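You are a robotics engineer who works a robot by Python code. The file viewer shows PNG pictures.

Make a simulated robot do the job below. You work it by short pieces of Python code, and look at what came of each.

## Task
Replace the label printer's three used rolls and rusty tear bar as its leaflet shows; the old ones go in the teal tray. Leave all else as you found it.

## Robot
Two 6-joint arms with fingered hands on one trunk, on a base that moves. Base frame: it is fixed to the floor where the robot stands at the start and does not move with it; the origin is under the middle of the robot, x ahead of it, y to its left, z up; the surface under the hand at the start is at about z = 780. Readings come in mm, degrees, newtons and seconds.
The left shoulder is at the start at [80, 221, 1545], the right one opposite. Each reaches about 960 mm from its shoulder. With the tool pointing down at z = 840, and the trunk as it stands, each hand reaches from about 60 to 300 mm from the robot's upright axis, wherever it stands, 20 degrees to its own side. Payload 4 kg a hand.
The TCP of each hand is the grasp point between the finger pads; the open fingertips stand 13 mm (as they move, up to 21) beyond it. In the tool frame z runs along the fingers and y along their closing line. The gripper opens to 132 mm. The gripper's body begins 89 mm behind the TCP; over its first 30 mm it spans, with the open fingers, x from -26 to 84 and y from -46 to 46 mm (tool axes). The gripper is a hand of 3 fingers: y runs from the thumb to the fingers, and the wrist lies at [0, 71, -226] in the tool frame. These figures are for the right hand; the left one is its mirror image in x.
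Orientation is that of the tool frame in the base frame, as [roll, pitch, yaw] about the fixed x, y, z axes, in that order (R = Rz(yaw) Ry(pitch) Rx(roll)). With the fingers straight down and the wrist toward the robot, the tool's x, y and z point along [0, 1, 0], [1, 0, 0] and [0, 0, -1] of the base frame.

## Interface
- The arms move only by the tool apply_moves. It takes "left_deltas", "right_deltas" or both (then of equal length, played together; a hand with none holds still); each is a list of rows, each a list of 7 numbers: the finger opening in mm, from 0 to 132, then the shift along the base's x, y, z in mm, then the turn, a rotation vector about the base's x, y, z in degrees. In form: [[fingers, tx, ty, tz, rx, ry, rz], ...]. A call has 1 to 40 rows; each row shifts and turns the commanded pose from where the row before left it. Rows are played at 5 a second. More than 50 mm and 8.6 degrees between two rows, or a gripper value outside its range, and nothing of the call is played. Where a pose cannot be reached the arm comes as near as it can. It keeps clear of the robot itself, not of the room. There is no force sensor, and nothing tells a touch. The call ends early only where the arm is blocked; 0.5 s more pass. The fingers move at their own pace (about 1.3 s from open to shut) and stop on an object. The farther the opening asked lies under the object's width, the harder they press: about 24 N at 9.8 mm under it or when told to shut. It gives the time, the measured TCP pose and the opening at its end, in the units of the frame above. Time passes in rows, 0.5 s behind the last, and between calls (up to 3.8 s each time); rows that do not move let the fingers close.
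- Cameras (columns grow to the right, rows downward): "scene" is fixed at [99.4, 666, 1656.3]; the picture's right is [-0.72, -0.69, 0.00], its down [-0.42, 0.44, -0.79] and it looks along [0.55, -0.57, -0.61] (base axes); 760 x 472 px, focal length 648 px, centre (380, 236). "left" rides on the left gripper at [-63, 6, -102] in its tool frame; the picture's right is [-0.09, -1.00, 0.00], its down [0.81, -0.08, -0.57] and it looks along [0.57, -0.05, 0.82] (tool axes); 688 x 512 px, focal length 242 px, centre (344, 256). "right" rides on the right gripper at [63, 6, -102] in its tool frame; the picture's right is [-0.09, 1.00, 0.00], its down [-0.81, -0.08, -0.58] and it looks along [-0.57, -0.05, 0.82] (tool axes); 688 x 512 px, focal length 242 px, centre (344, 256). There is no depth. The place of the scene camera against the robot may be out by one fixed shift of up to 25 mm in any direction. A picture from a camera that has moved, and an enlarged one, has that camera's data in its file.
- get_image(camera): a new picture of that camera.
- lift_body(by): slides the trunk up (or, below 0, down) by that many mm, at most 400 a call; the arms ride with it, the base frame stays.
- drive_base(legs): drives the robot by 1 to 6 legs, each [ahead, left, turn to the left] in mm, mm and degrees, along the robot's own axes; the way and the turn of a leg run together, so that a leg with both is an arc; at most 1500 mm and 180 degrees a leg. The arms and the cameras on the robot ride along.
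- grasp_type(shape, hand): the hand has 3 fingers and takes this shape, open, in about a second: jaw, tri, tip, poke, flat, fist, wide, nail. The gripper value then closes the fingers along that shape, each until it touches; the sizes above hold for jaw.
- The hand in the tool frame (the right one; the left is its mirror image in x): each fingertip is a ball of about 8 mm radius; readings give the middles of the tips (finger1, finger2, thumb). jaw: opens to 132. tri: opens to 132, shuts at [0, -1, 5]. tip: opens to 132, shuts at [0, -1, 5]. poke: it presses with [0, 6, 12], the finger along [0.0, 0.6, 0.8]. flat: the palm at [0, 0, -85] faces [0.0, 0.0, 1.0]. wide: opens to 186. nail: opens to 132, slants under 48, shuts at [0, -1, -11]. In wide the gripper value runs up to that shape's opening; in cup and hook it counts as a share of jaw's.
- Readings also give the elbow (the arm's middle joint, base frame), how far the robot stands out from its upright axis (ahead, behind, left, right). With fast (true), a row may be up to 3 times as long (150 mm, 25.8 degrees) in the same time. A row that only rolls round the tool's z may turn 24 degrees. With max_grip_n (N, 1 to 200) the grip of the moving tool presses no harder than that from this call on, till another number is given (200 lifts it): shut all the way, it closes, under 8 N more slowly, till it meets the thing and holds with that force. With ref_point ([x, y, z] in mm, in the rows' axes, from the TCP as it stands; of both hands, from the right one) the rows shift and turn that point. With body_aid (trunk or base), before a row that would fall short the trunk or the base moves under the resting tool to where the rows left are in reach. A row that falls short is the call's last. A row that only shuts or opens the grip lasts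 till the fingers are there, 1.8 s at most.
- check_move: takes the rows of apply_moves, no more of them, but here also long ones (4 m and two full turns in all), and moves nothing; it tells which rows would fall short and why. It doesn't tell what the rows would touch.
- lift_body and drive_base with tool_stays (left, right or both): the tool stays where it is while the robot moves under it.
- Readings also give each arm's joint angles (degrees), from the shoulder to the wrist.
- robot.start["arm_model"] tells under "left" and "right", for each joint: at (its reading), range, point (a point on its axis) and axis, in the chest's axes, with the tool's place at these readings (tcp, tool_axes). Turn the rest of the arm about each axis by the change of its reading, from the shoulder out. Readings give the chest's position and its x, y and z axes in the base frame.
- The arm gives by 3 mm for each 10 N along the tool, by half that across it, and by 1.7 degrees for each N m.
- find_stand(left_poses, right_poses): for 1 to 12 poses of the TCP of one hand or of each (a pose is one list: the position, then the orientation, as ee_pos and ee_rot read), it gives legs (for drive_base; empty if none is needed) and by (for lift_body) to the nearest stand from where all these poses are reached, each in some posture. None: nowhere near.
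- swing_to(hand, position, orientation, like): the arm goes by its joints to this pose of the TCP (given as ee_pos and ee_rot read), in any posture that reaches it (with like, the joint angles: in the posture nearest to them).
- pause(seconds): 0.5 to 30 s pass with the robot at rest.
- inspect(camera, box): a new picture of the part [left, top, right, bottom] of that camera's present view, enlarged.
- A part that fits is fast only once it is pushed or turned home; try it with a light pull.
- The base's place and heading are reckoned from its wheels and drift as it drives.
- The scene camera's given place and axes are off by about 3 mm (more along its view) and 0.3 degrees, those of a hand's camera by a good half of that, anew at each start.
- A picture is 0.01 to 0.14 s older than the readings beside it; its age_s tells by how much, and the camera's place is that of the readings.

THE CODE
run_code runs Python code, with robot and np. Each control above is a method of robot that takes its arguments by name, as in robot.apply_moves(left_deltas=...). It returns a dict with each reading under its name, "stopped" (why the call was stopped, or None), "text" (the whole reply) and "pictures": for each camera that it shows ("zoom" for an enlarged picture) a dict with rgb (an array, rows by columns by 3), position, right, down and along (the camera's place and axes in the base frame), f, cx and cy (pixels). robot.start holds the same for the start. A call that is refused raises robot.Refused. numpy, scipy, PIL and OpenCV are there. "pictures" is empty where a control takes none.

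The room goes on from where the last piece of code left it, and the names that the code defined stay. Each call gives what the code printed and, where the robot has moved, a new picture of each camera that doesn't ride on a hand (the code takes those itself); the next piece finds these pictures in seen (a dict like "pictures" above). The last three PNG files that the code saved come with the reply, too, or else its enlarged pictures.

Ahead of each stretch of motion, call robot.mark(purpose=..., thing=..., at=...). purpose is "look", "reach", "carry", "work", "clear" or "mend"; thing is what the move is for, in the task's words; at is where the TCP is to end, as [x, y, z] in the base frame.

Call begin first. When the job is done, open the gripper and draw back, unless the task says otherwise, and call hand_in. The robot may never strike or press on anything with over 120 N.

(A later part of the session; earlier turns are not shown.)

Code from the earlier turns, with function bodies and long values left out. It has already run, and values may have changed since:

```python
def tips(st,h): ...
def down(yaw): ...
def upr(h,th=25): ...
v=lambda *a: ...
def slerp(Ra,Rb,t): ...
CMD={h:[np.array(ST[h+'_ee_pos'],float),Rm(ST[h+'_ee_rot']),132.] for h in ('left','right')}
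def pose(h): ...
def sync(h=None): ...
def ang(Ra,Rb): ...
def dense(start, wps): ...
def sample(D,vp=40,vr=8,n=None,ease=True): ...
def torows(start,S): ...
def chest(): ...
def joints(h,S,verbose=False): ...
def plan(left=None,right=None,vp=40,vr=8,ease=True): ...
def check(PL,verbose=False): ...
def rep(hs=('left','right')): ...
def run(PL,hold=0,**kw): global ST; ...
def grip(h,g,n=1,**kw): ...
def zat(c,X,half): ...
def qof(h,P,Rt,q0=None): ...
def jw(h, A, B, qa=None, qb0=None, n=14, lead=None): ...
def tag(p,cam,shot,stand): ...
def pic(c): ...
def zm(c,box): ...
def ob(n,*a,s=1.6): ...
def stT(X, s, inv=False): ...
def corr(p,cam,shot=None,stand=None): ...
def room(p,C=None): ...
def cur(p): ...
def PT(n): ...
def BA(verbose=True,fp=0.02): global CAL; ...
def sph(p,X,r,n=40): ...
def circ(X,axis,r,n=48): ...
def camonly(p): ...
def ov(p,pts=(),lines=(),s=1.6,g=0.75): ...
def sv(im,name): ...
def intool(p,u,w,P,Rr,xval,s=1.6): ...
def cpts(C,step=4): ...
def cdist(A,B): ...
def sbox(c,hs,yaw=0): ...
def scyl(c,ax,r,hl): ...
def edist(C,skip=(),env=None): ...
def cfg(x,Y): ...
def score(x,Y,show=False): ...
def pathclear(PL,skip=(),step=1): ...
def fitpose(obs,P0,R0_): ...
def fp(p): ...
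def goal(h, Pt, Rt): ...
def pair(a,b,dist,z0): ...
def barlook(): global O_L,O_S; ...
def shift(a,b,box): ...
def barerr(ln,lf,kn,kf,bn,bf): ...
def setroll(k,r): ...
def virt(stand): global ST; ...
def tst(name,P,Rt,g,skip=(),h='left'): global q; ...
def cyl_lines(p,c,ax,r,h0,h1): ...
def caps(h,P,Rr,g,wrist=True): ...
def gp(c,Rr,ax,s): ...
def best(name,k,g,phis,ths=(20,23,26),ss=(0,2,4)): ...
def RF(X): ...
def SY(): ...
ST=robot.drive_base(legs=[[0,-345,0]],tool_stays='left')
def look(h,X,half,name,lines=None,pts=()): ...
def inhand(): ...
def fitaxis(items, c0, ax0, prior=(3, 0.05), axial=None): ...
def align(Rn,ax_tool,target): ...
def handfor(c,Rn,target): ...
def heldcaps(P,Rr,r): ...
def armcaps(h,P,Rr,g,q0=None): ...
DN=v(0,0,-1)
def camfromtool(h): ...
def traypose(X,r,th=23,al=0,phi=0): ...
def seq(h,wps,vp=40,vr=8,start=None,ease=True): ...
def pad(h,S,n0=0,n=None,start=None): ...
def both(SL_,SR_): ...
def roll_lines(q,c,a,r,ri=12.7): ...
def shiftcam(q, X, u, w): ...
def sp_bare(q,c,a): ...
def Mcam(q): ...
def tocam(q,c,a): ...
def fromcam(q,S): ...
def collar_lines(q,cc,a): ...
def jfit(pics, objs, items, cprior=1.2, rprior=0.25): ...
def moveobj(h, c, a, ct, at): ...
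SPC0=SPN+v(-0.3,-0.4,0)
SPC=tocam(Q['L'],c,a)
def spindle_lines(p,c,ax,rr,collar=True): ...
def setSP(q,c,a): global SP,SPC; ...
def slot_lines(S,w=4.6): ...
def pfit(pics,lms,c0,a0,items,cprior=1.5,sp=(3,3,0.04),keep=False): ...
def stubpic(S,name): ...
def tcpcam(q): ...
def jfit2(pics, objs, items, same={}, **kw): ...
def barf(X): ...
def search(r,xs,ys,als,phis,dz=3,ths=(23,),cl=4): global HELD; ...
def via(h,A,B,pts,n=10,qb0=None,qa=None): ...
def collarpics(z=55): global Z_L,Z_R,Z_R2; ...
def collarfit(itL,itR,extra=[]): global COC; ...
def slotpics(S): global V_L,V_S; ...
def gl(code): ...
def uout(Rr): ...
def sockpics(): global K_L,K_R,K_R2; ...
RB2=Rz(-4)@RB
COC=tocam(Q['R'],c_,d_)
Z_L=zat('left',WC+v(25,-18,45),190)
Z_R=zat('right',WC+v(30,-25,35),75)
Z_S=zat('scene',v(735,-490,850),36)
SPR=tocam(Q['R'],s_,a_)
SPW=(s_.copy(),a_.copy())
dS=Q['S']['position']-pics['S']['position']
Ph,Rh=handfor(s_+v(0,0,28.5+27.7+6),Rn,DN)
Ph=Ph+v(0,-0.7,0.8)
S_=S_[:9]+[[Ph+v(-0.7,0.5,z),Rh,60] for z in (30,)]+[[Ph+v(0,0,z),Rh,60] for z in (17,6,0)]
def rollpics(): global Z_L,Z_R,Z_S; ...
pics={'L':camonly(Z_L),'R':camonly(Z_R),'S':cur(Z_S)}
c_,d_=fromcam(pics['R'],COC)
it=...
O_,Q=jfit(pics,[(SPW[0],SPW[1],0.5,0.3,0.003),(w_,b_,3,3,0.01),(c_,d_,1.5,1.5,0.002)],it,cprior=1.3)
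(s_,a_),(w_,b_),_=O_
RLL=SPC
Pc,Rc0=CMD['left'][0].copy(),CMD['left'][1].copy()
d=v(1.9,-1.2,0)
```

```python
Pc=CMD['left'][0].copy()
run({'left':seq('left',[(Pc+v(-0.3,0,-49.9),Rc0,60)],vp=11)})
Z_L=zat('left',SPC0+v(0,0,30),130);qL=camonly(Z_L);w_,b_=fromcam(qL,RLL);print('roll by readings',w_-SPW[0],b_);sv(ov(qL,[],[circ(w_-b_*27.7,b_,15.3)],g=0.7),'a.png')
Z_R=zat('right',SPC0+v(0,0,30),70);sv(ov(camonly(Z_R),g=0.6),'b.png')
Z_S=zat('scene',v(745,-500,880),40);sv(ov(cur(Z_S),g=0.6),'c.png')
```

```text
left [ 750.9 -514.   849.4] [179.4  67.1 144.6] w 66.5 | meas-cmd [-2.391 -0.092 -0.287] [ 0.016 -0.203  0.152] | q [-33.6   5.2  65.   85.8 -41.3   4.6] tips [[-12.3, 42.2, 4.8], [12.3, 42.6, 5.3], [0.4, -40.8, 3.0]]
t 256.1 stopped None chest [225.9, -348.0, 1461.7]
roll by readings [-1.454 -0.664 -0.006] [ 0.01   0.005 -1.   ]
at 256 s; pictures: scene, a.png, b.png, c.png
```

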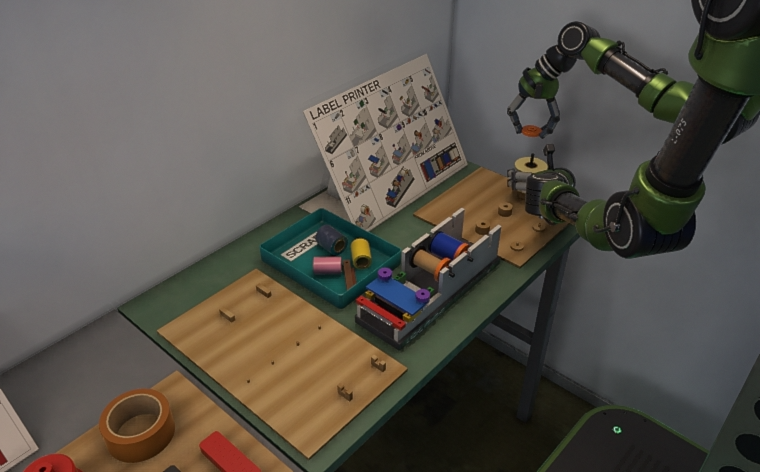

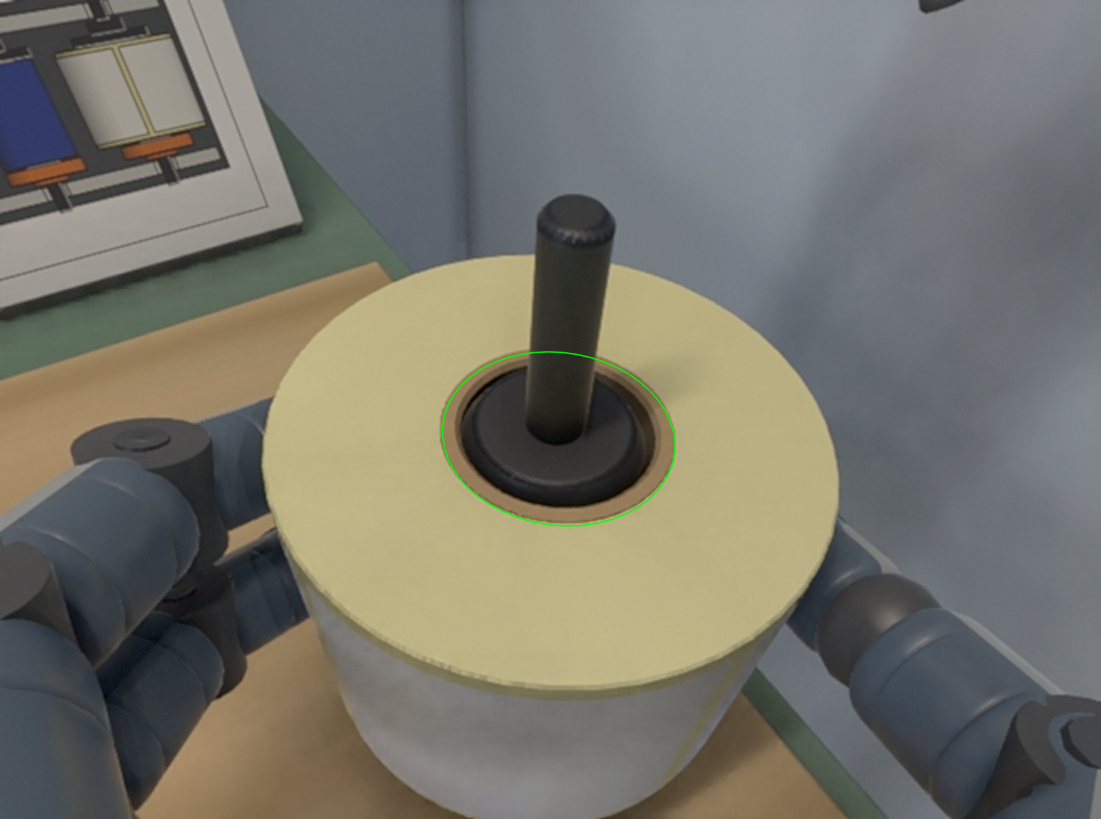

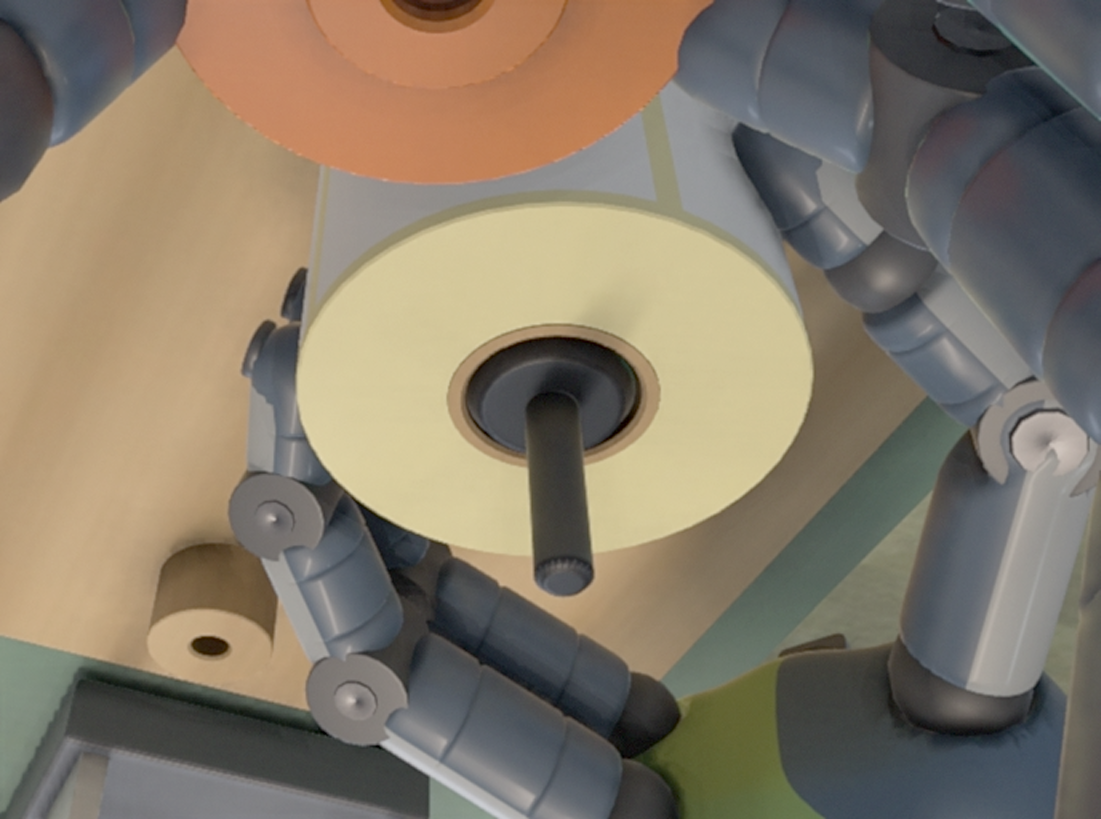

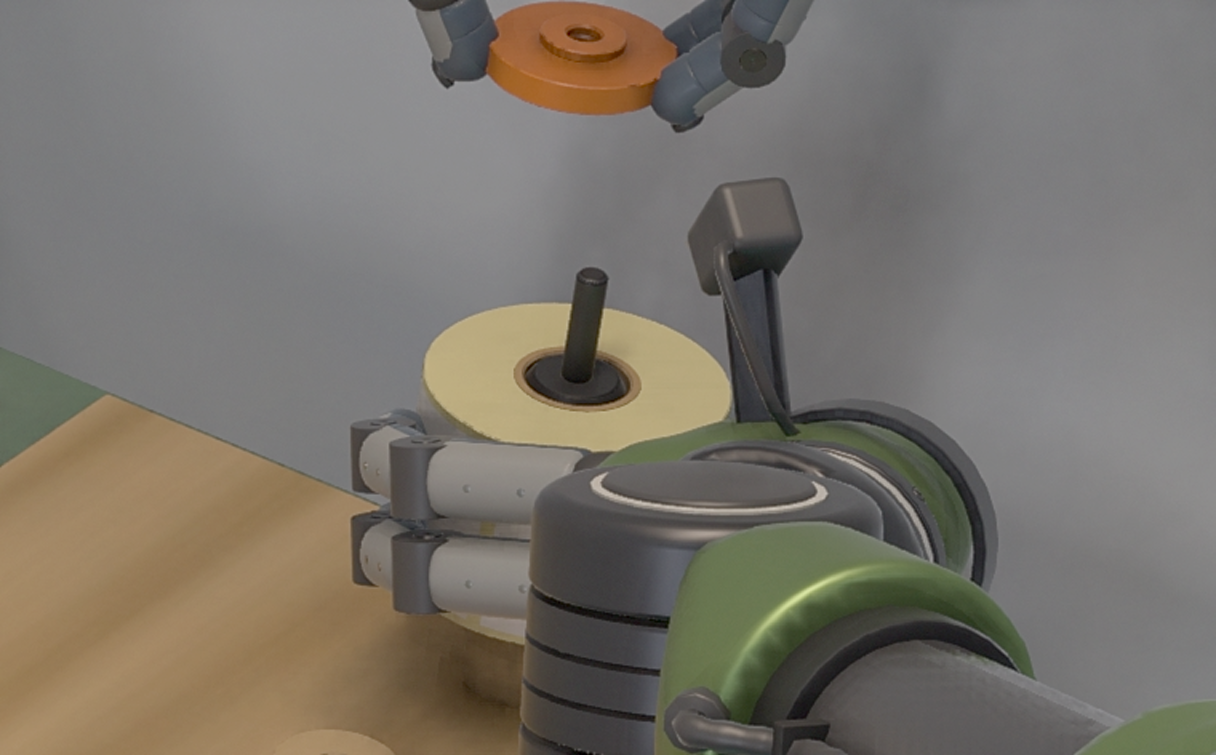

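```python
pics={'L':camonly(Z_L),'R':camonly(Z_R),'S':cur(Z_S)}
pics['S']['position']=pics['S']['position']+dS
w_,b_=fromcam(pics['L'],RLL);c_,d_=fromcam(pics['R'],COC)
it=[('L',0,576,213,'pt',-57.3,0),('L',0,533,290,'side',-45,4),('L',0,606,290,'side',-45,4),('L',0,527,390,'side',-33,4),('L',0,592,390,'side',-33,4),('L',0,556,444,'circ',-28.5,4),('L',0,474,425,'circ',-28.5,10.2),('L',0,637,435,'circ',-28.5,10.2),('L',0,558,486,'circ',-28.5,10.2),
('R',0,564,579,'pt',-57.3,0),('R',0,553,391,'circ',-28.5,4),('R',0,481,402,'circ',-28.5,10.2),('R',0,628,400,'circ',-28.5,10.2),('R',0,553,358,'circ',-28.5,10.2),('S',0,592,275,'pt',-57.3,0),('S',0,577,381,'circ',-28.5,4),
('L',1,262,460,'circ',-27.7,37.3),('L',1,840,485,'circ',-27.7,37.3),('L',1,535,255,'circ',-27.7,37.3),('L',1,570,688,'circ',-27.7,37.3),('L',1,441,428,'circ',-27.7,15.3),('L',1,676,445,'circ',-27.7,15.3),('L',1,568,524,'circ',-27.7,15.3),
('R',1,297,383,'circ',-27.7,37.3),('R',1,813,372,'circ',-27.7,37.3),('R',1,555,202,'circ',-27.7,37.3),('R',1,555,555,'circ',-27.7,37.3),('R',1,447,398,'circ',-27.7,15.3),('R',1,661,393,'circ',-27.7,15.3),('R',1,555,323,'circ',-27.7,15.3),
('S',1,423,370,'circ',-27.7,37.3),('S',1,570,303,'circ',-27.7,37.3),('S',1,514,373,'circ',-27.7,15.3),('S',1,641,386,'circ',-27.7,15.3),('S',1,580,411,'circ',-27.7,15.3),('S',2,584,35,'pt',-6.75,0),('R',2,437,33,'circ',-6.75,5.2),('R',2,437,88,'circ',-6.75,11),('R',2,440,183,'circ',-3.75,24)]
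O_,Q=jfit(pics,[(SPW[0],SPW[1],1.0,0.3,0.02),(w_,b_,3,3,0.01),(c_,d_,1.5,1.5,0.002)],it,cprior=1.3)
(s_,a_),(w_,b_),(c_,d_)=O_;print('spindle',s_,a_,'white',w_,b_,'collar',c_,d_)
SPL=tocam(Q['L'],s_,a_);RLL=tocam(Q['L'],w_,b_);tip=s_-a_*57.3;print(tip)
c0_,d0_=fromcam(Q['R'],COC);print(c0_,d0_)
```

```text
res [ 0. -0. -1. -1. -0. -0. -3.  3.  3.  1.  0.  2. -3.  1.  6. -0.  0. -1. -2.  1.  0. -1. -2.  1.  2.  1.  1.  1.  0. -1.  2.  2. -1.  1. -0. -0.  1.  0.  0.
  0.  2. -0. -2.] cam shifts [ 0.6  0.1 -0.6  0.1  0.2 -0.2 -0.5 -0.5 -0.3]
spindle [ 752.592 -512.089  847.655] [-0.001 -0.006 -1.   ] white [ 752.631 -512.384  847.126] [ 0.003  0.004 -1.   ] collar [ 809.637 -593.71   910.646] [ 0.023  0.036 -0.999]
[ 752.668 -511.729  904.954]
[ 809.168 -593.778  910.6  ] [ 0.023  0.036 -0.999]
at 256 s; pictures: none, as the robot has not moved
```

```python
Pt,Rt=moveobj('right',c_,d_,tip+v(0,0,3.75+5.5),DN)
Pb,Rb=CMD['right'][0].copy(),CMD['right'][1].copy()
print(Pt,Pb)
S_=seq('right',[(Pb+(Pt-Pb)*v(0.5,0.5,0)+v(0,0,13),Rt,30,30),(Pt+v(0,0,5)+(Pb-Pt)*0.08,Rt,30,6),(Pt,Rt,30)],vp=20)
PL={'right':S_};check(PL);pathclear(PL,skip=('spin','spin_t','spin_f'))
print([s[0].round(0).tolist() for s in S_])
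robot.mark(purpose='carry',thing='orange collar, back onto the label spindle',at=(Pt+v(0,0,-26)).tolist())
run(PL)
collarpics()
```

```text
[ 754.72  -511.83   916.306] [ 811.584 -593.973  912.7  ]
right 7 rows; min margin 19.6 end [ -4.063   3.279 102.118  16.073 -71.164 152.372]
every row is in reach
right fingertips at the last pose, as now bent (base frame): [[738.0, -537.0, 913.0], [726.0, -516.0, 914.0], [779.0, -498.0, 913.0]]
{'right': (55.6, 'roomwall', 'wrist', 0), 'arms': (np.float64(26.4), 'cam', 'fb_pip', 6)}
[[806.0, -587.0, 915.0], [796.0, -572.0, 920.0], [786.0, -557.0, 923.0], [775.0, -541.0, 924.0], [765.0, -526.0, 922.0], [757.0, -516.0, 919.0], [755.0, -512.0, 916.0]]
right [ 754.8 -512.5  917.7] [177.7  -1.1 -59.3] w 40.4 | meas-cmd [ 0.08  -0.67   1.394] [-0.05   0.066 -0.223] | q [ -3.9   2.8 103.4  16.  -71.9 152.5] tips [[12.0, 27.0, 5.3], [-11.7, 25.8, 3.7], [-0.4, -28.0, 3.1]]
t 258.0 stopped None chest [225.4, -347.8, 1461.6]
collar by readings [1.182 0.228 5.212] [-0.007  0.001 -1.   ]
at 258 s; pictures: scene, a.png, b.png, c.png
```

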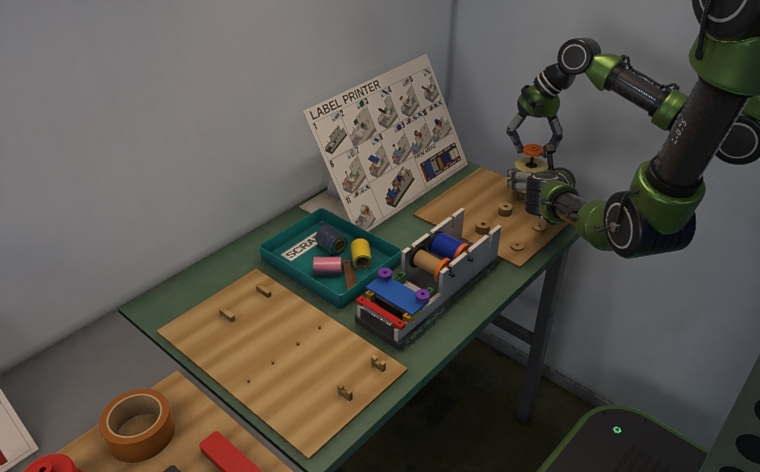

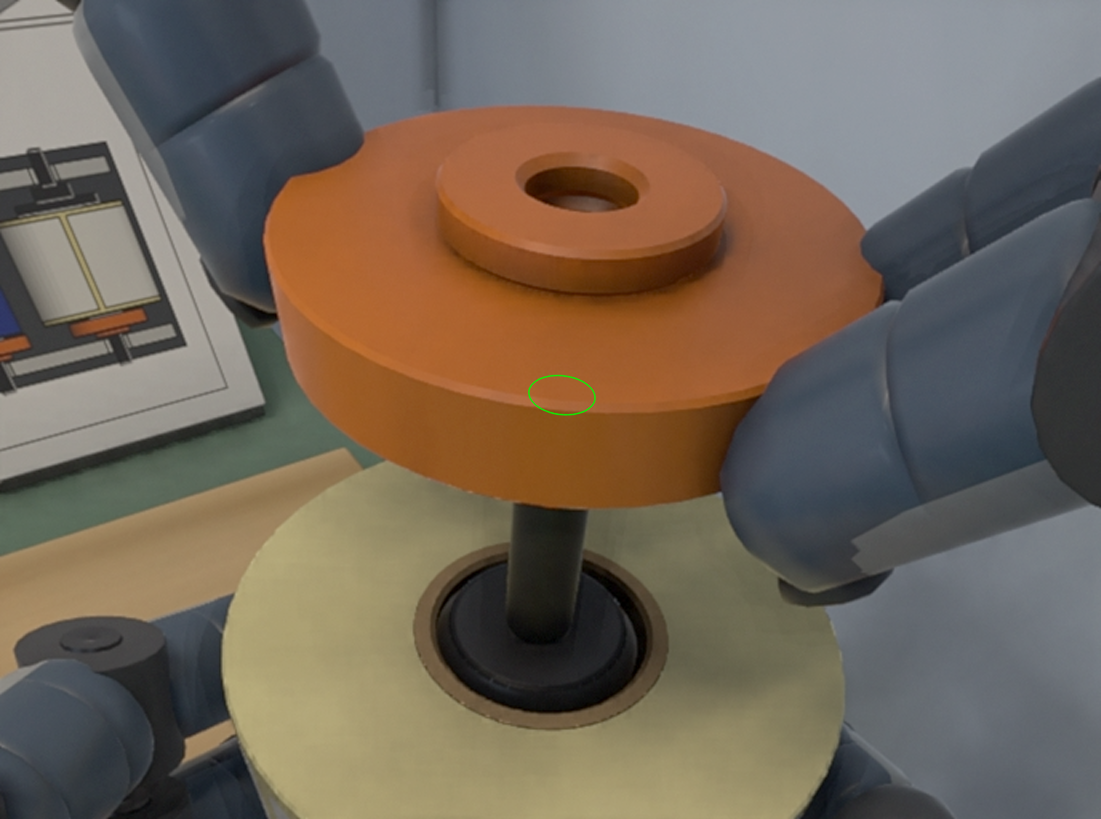

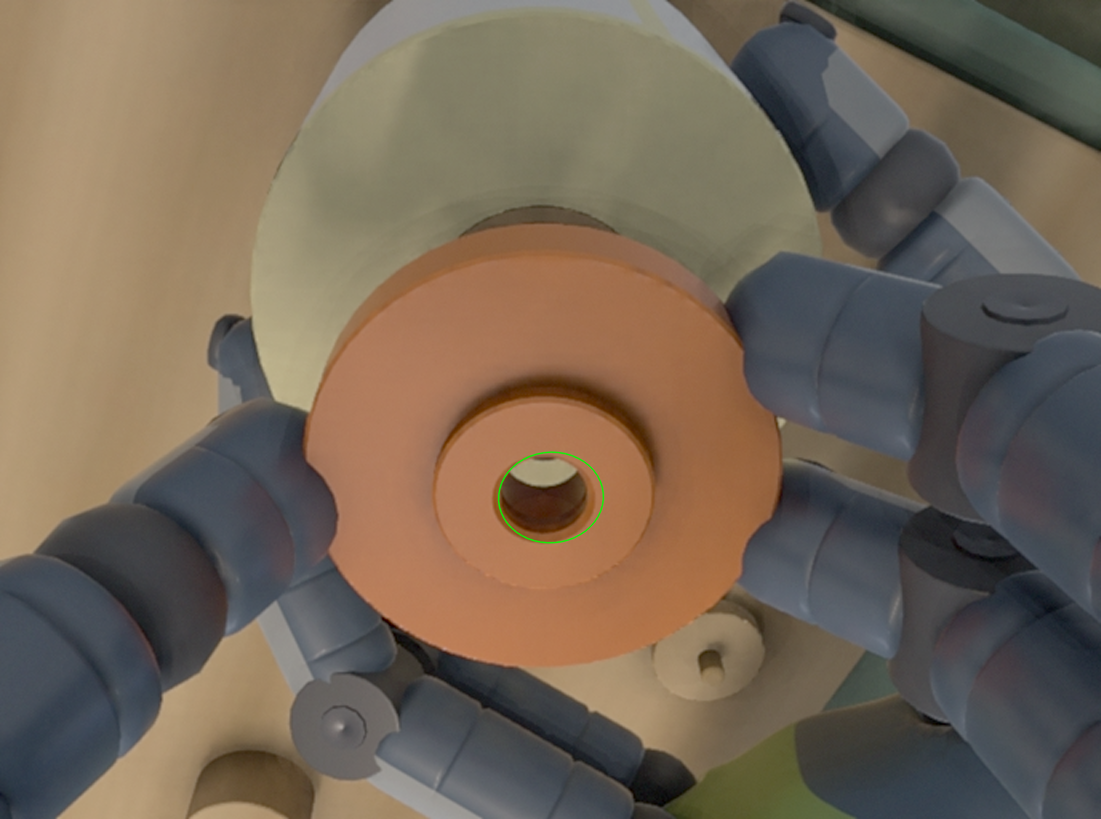

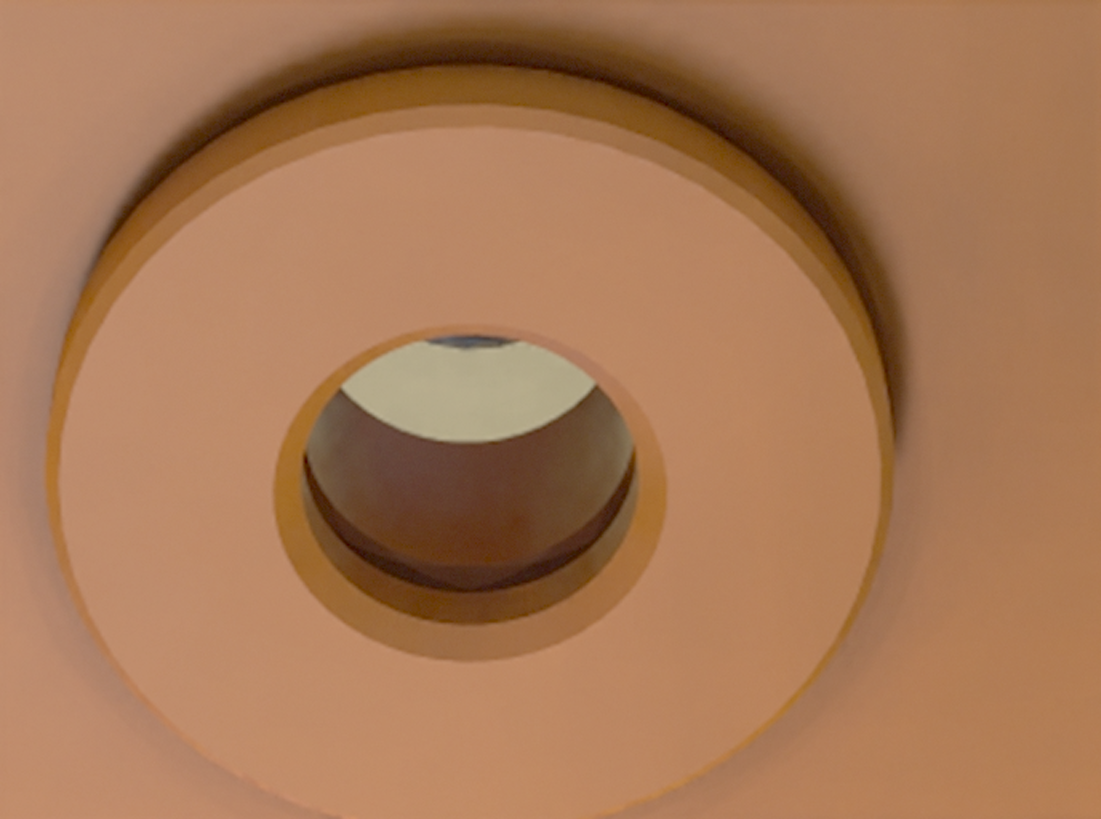

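```python
itL=[('L',0,583,183,'pt',-6.75,0),('L',0,436,190,'circ',-6.4,11),('L',0,727,205,'circ',-6.4,11),('L',0,595,260,'circ',-6.3,11),('L',0,595,294,'circ',-3.75,11),('L',0,264,235,'circ',-3.4,24),('L',0,540,105,'circ',-3.75,23.6),('L',0,630,413,'circ',-3.3,24),('L',0,884,280,'circ',-3.4,24),('L',0,615,507,'circ',3.5,24),
('L',1,222,655,'circ',-27.7,37.3),('L',1,846,700,'circ',-27.7,37.3),('L',1,413,625,'circ',-27.7,15.3),('L',1,668,640,'circ',-27.7,15.3),('L',1,545,728,'circ',-27.7,15.3),('L',2,512,530,'side',-42,4),('L',2,584,530,'side',-42,4)]
itR=[('R',0,544,498,'pt',-6.75,0),('R',0,304,440,'circ',-3.4,24),('R',0,782,450,'circ',-3.4,24),('R',0,545,250,'circ',-3.3,24),('R',0,545,667,'circ',-3.75,23.6),('R',0,548,223,'circ',3.5,24),('R',0,433,490,'circ',-6.4,11),('R',0,655,490,'circ',-6.4,11),
('R',1,250,275,'circ',-27.7,37.3),('R',1,821,245,'circ',-27.7,37.3),('R',1,540,8,'circ',-27.7,37.3),('R',1,543,205,'circ',-27.7,15.3)]
c_,d_,tip,a_,Q=collarfit(itL,itR,[('R2',2,472,349,'circ',-57.3,3.2)])
print(c_,tip)
```

```text
res [-0. -2.  0. -0. -0. -5. -2.  1. -1. -1.  2.  0.  0.  3.  1.  1. -2. -2.  0.  1. -0. -1. -2.  0.  0. -1. -1.  0.  0.  3.  1.  2.] cam shifts [-0.3  0.2 -0.1 -1.1 -0.8 -0.8]
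hole minus tip [ 0.8  -0.85  5.32] axes [-0.017 -0.013 -1.   ] [-0.001 -0.006 -1.   ]
[ 752.995 -512.743  914.59 ] [ 752.13  -511.942  905.52 ]
at 258 s; pictures: none, as the robot has not moved
```

```python
Pt,Rt=moveobj('right',c_,d_,tip+v(0,0,3.75+1.2),a_)
print(Pt-CMD['right'][0])
run({'right':seq('right',[(Pt,Rt,30)],vp=3)})
collarpics()
```

```text
[-0.914  0.78  -4.09 ]
right [ 754.1 -511.7  912.4] [178.5  -1.3 -59.2] w 40.4 | meas-cmd [ 0.294 -0.65   0.184] [-0.199  0.176 -0.112] | q [ -3.9   2.2 103.3  16.4 -70.4 152.1] tips [[12.0, 27.0, 5.3], [-11.7, 25.8, 3.7], [-0.4, -28.0, 3.1]]
t 258.6 stopped None chest [225.4, -347.8, 1461.6]
collar by readings [ 2.537 -0.486  1.371] [-0.    -0.009 -1.   ]
at 259 s; pictures: scene, a.png, b.png, c.png
```

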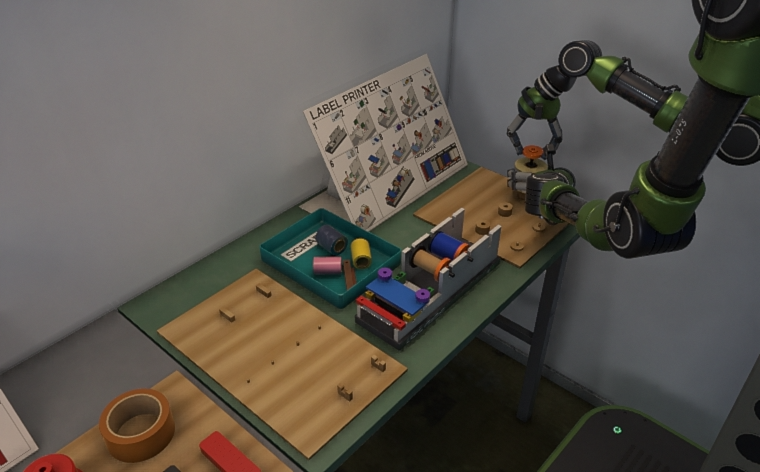

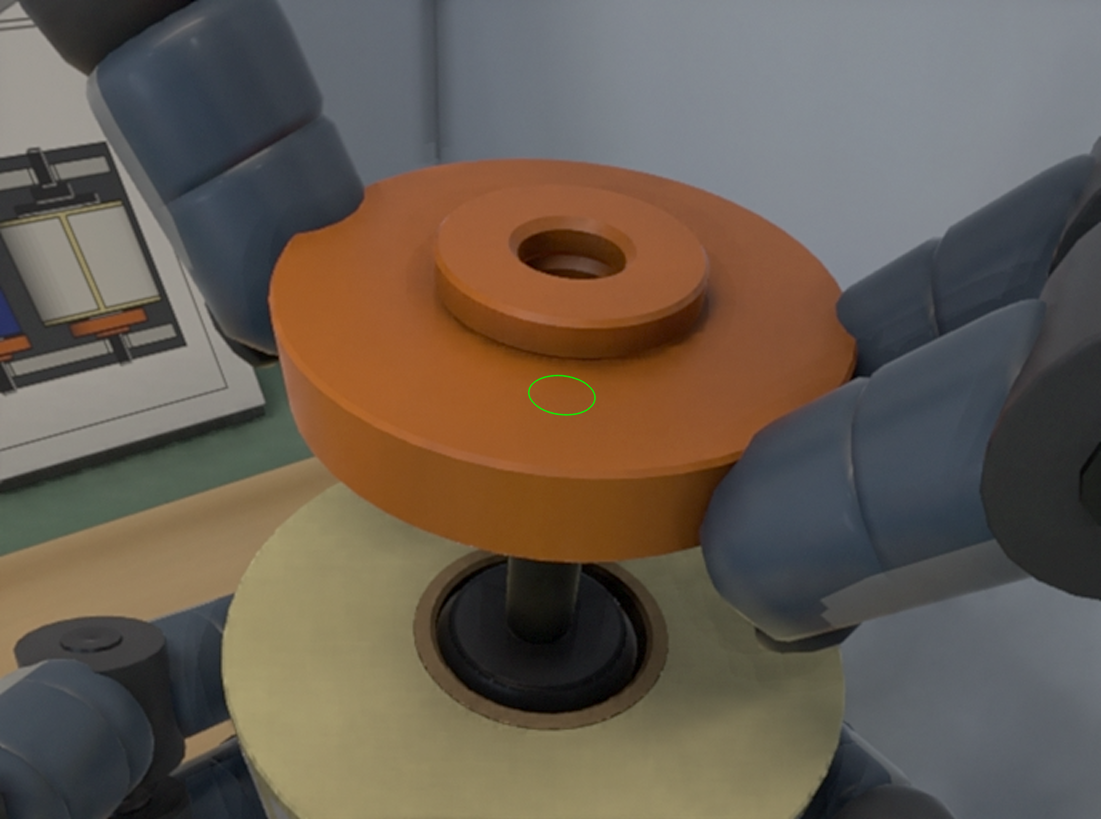

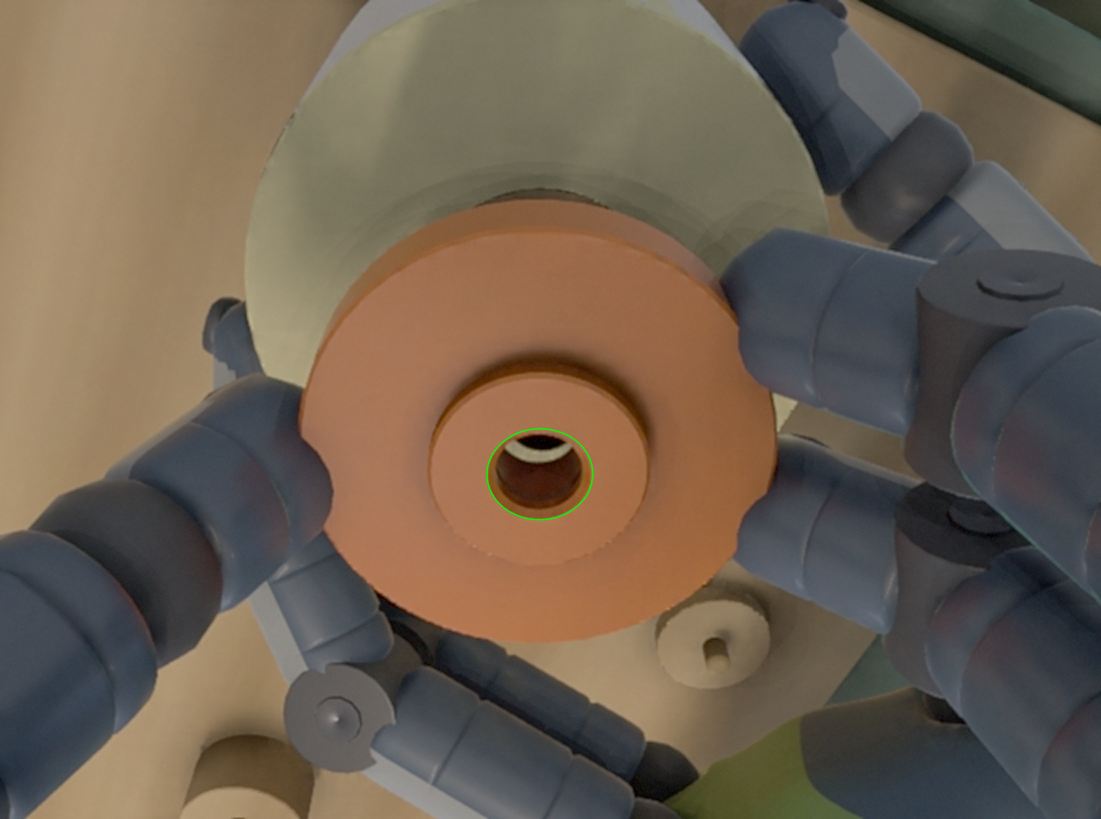

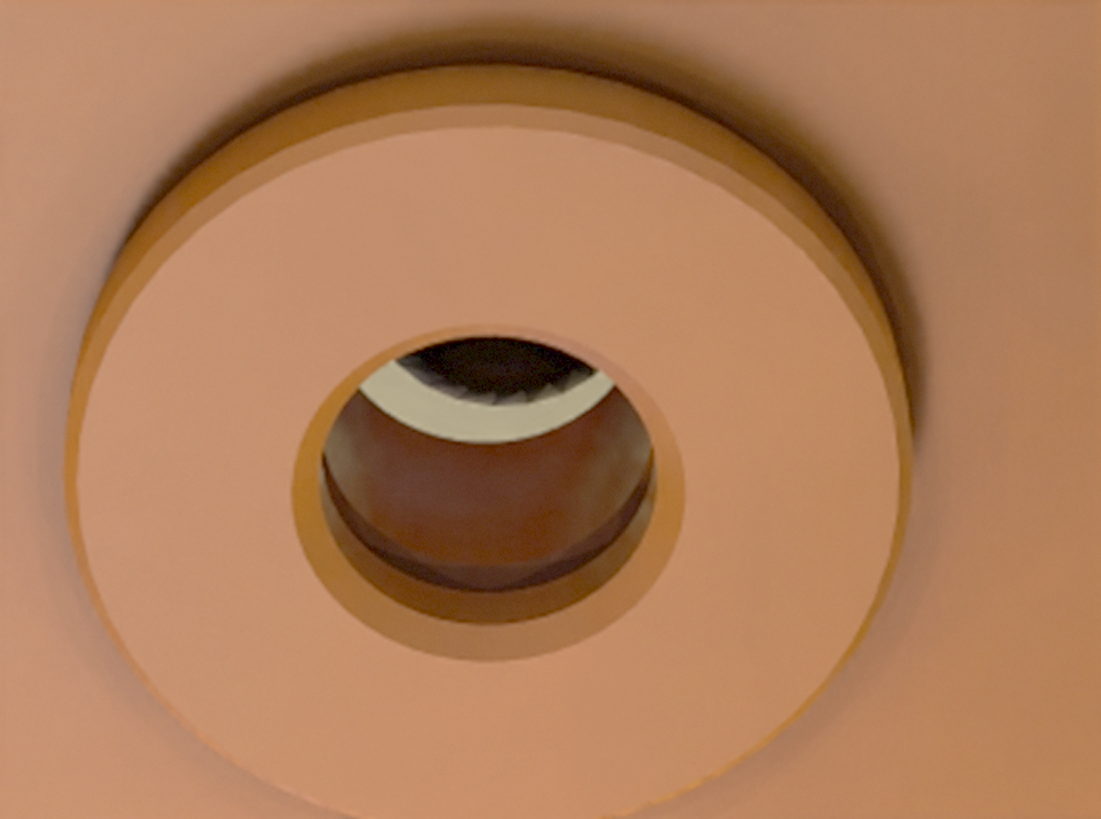

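```python
itL=[('L',0,573,247,'pt',-6.75,0),('L',0,434,255,'circ',-6.4,11),('L',0,710,270,'circ',-6.4,11),('L',0,585,328,'circ',-6.3,11),('L',0,585,359,'circ',-3.75,11),('L',0,269,300,'circ',-3.4,24),('L',0,535,159,'circ',-3.75,23.6),('L',0,620,477,'circ',-3.3,24),('L',0,857,350,'circ',-3.4,24),('L',0,600,561,'circ',3.5,24),
('L',1,222,655,'circ',-27.7,37.3),('L',1,846,700,'circ',-27.7,37.3),('L',1,413,625,'circ',-27.7,15.3),('L',1,668,640,'circ',-27.7,15.3),('L',1,545,728,'circ',-27.7,15.3)]
itR=[('R',0,540,474,'pt',-6.75,0),('R',0,300,416,'circ',-3.4,24),('R',0,778,426,'circ',-3.4,24),('R',0,541,226,'circ',-3.3,24),('R',0,541,643,'circ',-3.75,23.6),('R',0,544,199,'circ',3.5,24),('R',0,429,466,'circ',-6.4,11),('R',0,651,466,'circ',-6.4,11),
('R',1,244,265,'circ',-27.7,37.3),('R',1,829,225,'circ',-27.7,37.3),('R',1,430,22,'circ',-27.7,37.3),('R',1,543,188,'circ',-27.7,15.3)]
c_,d_,tip,a_,Q=collarfit(itL,itR,[('R2',2,500,405,'circ',-57.3,3.2),('R2',2,400,362,'circ',-57.3,3.2),('R2',2,595,373,'circ',-57.3,3.2)])
print(c_,tip)
```

```text
res [ 0. -1.  1.  0.  0. -3. -0.  0. -1. -1.  4. -1.  0.  2.  1.  0. -0.  1.  0.  0. -2.  0.  1. -1. -0.  3. -0. -6.  5. -1.  1.  1.] cam shifts [-0.2 -0.  -0.2 -1.5 -0.2 -0.1]
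hole minus tip [ 0.85 -0.54  0.92] axes [-0.005 -0.007 -1.   ] [-0.001 -0.006 -1.   ]
[ 752.904 -512.465  910.176] [ 752.039 -511.948  905.505]
at 259 s; pictures: none, as the robot has not moved
```

```python
Pb,Rb=CMD['right'][0].copy(),CMD['right'][1].copy()
run({'right':[[Pb+v(-0.6,0.4,z),Rb,30] for z in (-0.7,-2.6,-5)]})
collarpics()
```

```text
right [ 754.4 -510.8  908.2] [178.5  -1.3 -59.2] w 40.4 | meas-cmd [ 1.194 -0.15   0.984] [-0.199  0.176 -0.112] | q [ -4.    2.  102.6  16.4 -69.4 151.9] tips [[12.0, 27.0, 5.3], [-11.7, 25.8, 3.7], [-0.4, -28.0, 3.1]]
t 259.6 stopped None chest [225.4, -347.9, 1461.6]
collar by readings [ 1.396  2.203 -3.937] [-0.006 -0.008 -1.   ]
at 260 s; pictures: scene, a.png, b.png, c.png
```

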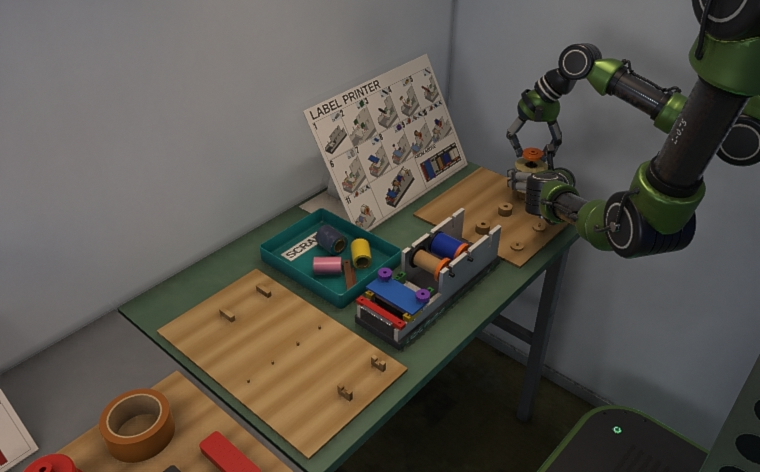

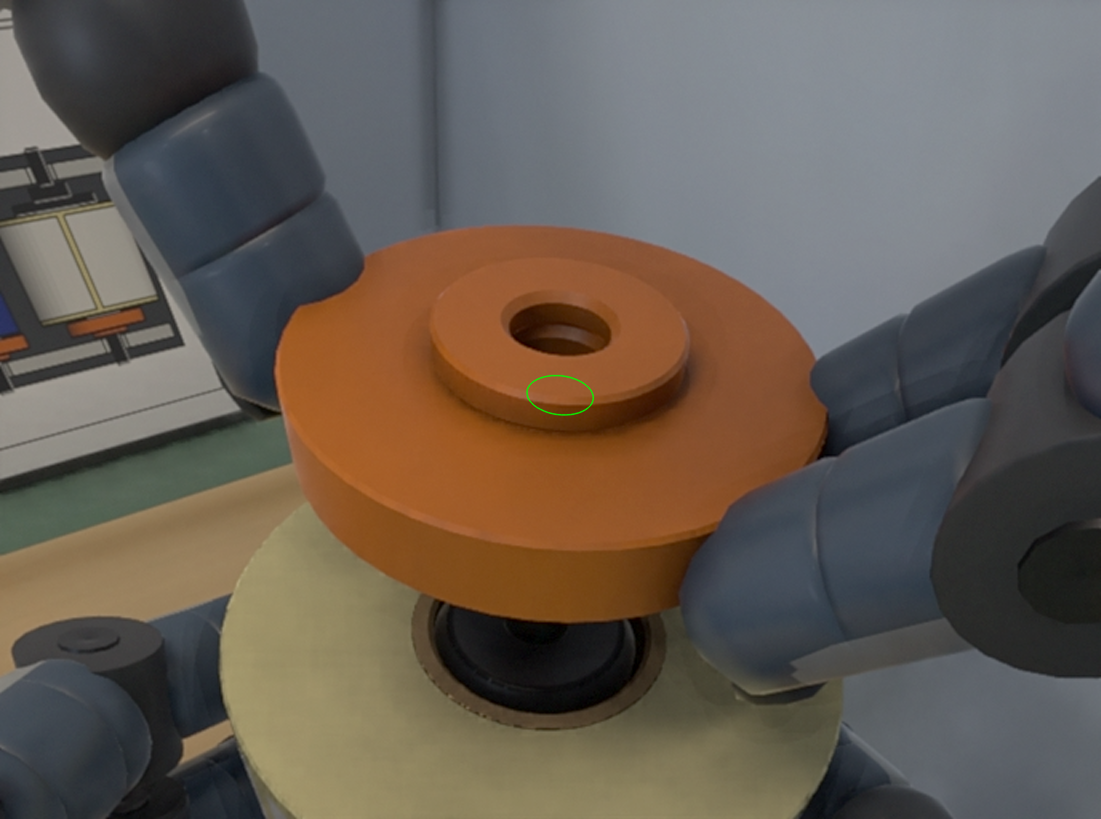

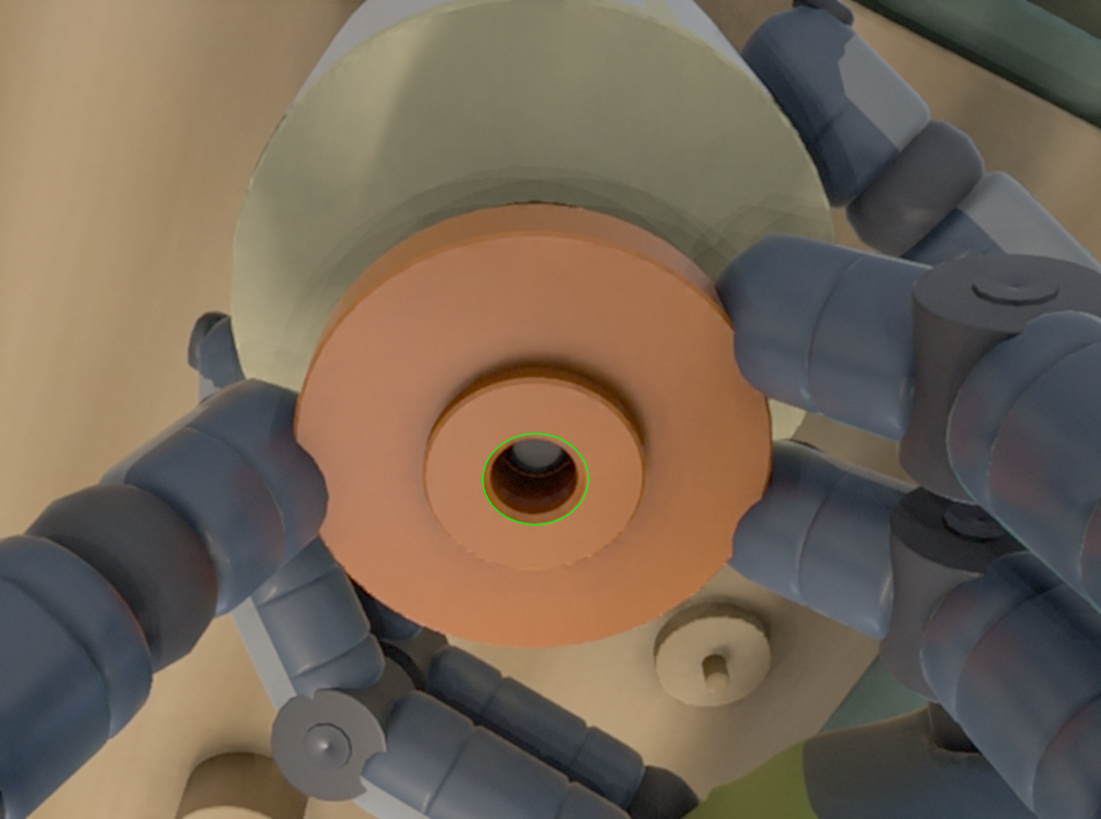

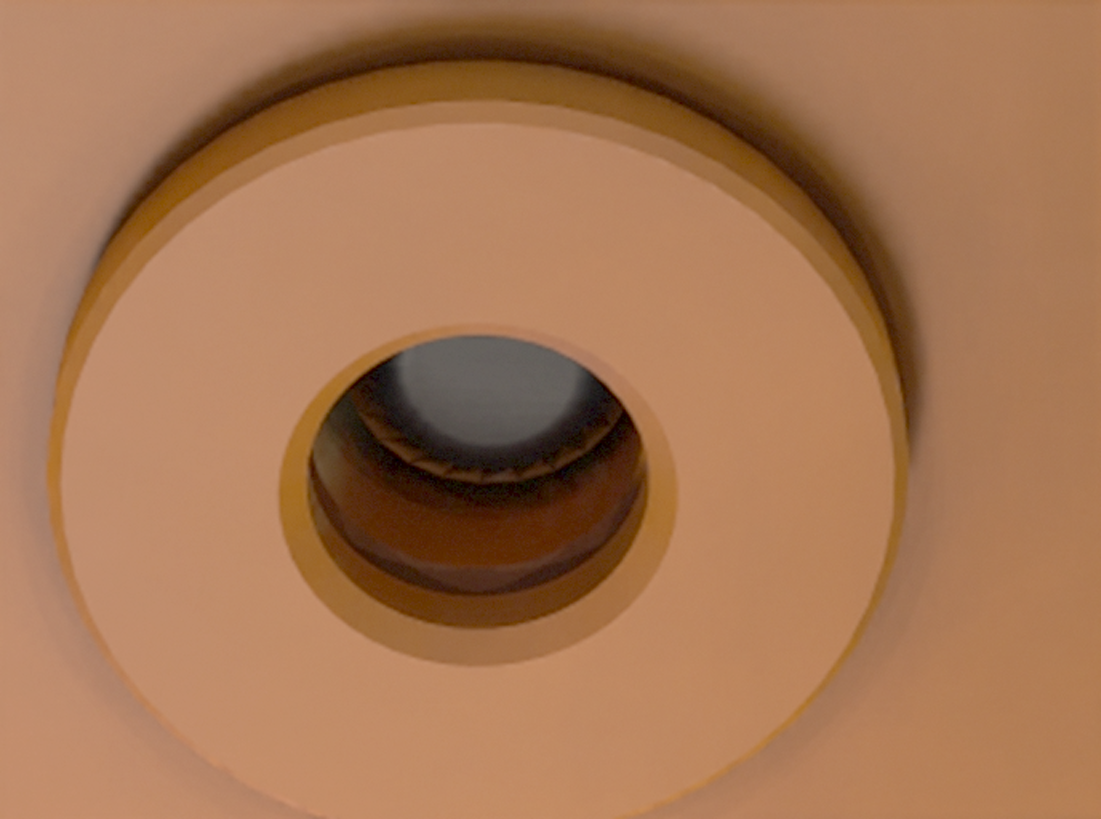

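```python
Pb,Rb=CMD['right'][0].copy(),CMD['right'][1].copy()
run({'right':seq('right',[(Pb+v(-0.3,0,-17.3),Rb,30)],vp=6)})
Z_L=zat('left',SPC0+v(0,0,35),130);qL=camonly(Z_L);sv(ov(qL,g=0.6),'a.png')
Z_S=zat('scene',v(752,-512,885),22);sv(ov(cur(Z_S),g=0.6),'c.png')
print(tips(ST,'right'))
```

```text
right [ 753.4 -510.8  891.3] [178.6  -1.3 -59.2] w 40.4 | meas-cmd [ 0.494 -0.15   1.384] [-0.148  0.09  -0.11 ] | q [ -4.    1.5 100.3  16.8 -66.7 150.9] tips [[12.0, 27.0, 5.3], [-11.7, 25.8, 3.7], [-0.1, -28.3, 4.1]]
t 261.0 stopped None chest [225.4, -347.8, 1461.6]
[[ 736.301 -535.083  886.935]
 [ 725.214 -514.066  887.967]
 [ 777.62  -496.372  886.509]]
at 261 s; pictures: scene, a.png, c.png
```

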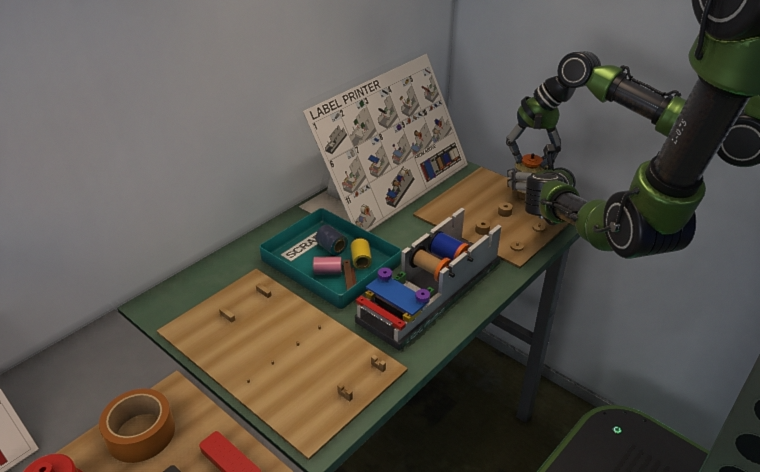

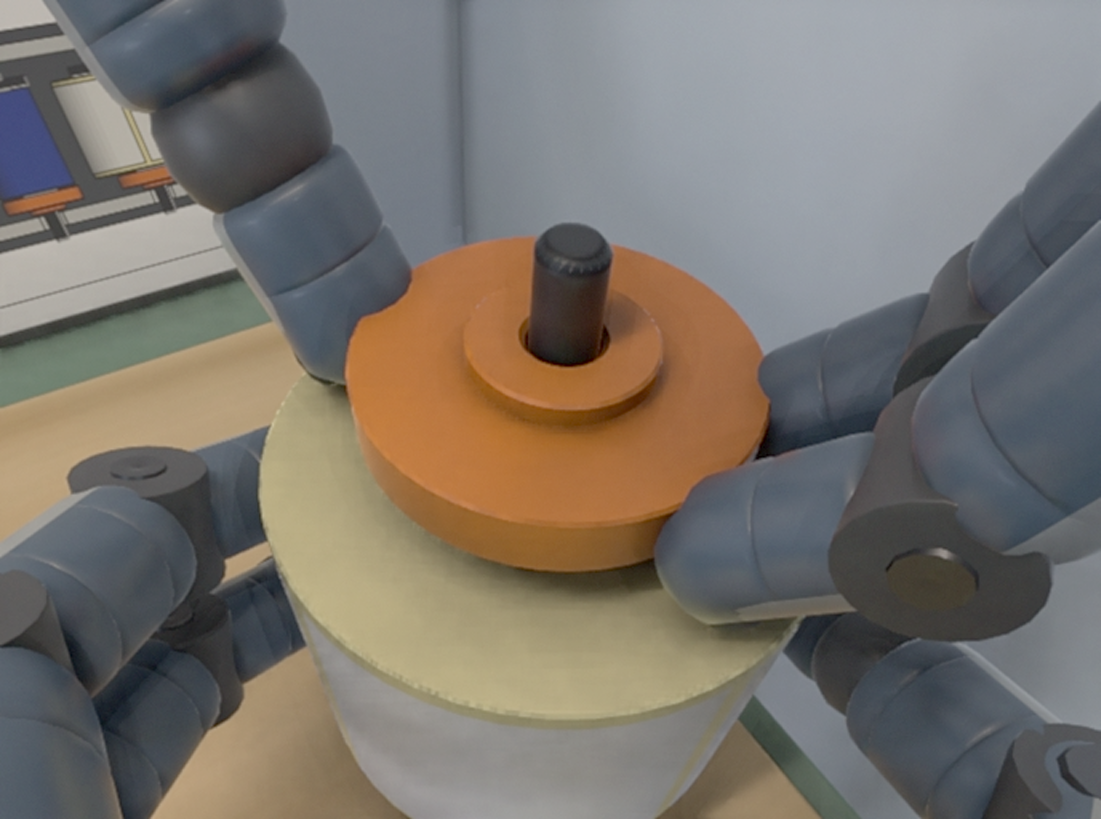

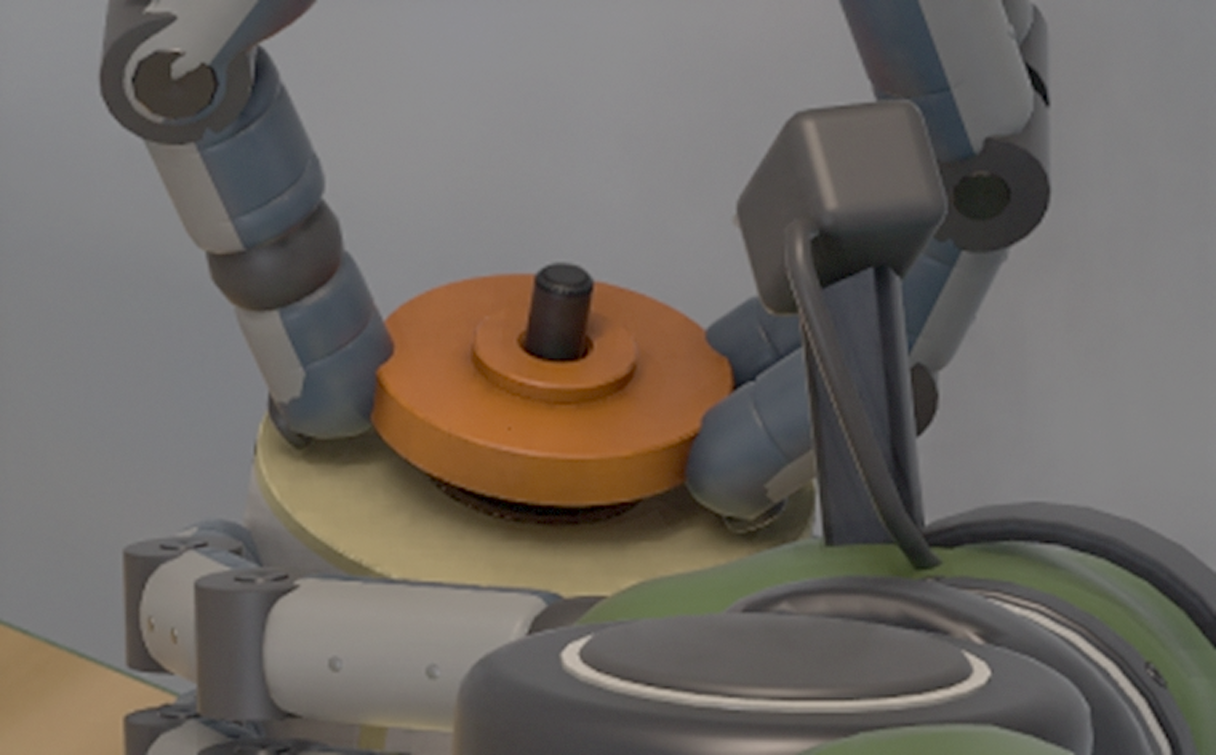

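```python
Pb,Rb=CMD['right'][0].copy(),CMD['right'][1].copy()
Pp=Pb+v(0,0,13)-RB2[:,1]*1.0
robot.mark(purpose='work',thing='orange collar, press it home on the label spindle',at=(Pp+v(0,0,-13)).tolist())
run({'right':[[Pb+v(0,0,0.7),Rb,52]]*2+[[Pb+v(0,0,3),Rb,52],[Pb+v(0,0,9),slerp(Rb,RB2,0.6),50],[Pp,RB2,38],[Pp,RB2,16]]})
Z_L=zat('left',SPC0+v(0,0,35),130);qL=camonly(Z_L);sv(ov(qL,g=0.6),'a.png')
Z_R=zat('right',SPC0+v(0,0,40),85);sv(ov(camonly(Z_R),g=0.6),'b.png')
Z_S=zat('scene',v(752,-512,885),22);sv(ov(cur(Z_S),g=0.6),'c.png')
print(tips(ST,'right'))
```

```text
right [ 754.9 -511.6  904.7] [179.9  -0.1 -59.2] w 16.9 | meas-cmd [ 1.136 -1.463  1.784] [-0.137  0.035 -0.1  ] | q [ -3.1   1.6 102.1  18.6 -68.2 150.9] tips [[12.0, 16.1, 4.5], [-11.8, 15.6, 5.7], [0.3, -15.8, 3.0]]
t 264.4 stopped None chest [225.4, -347.8, 1461.6]
[[ 747.213 -530.162  900.249]
 [ 735.455 -509.466  899.007]
 [ 768.623 -503.775  901.673]]
at 264 s; pictures: scene, a.png, b.png, c.png
```

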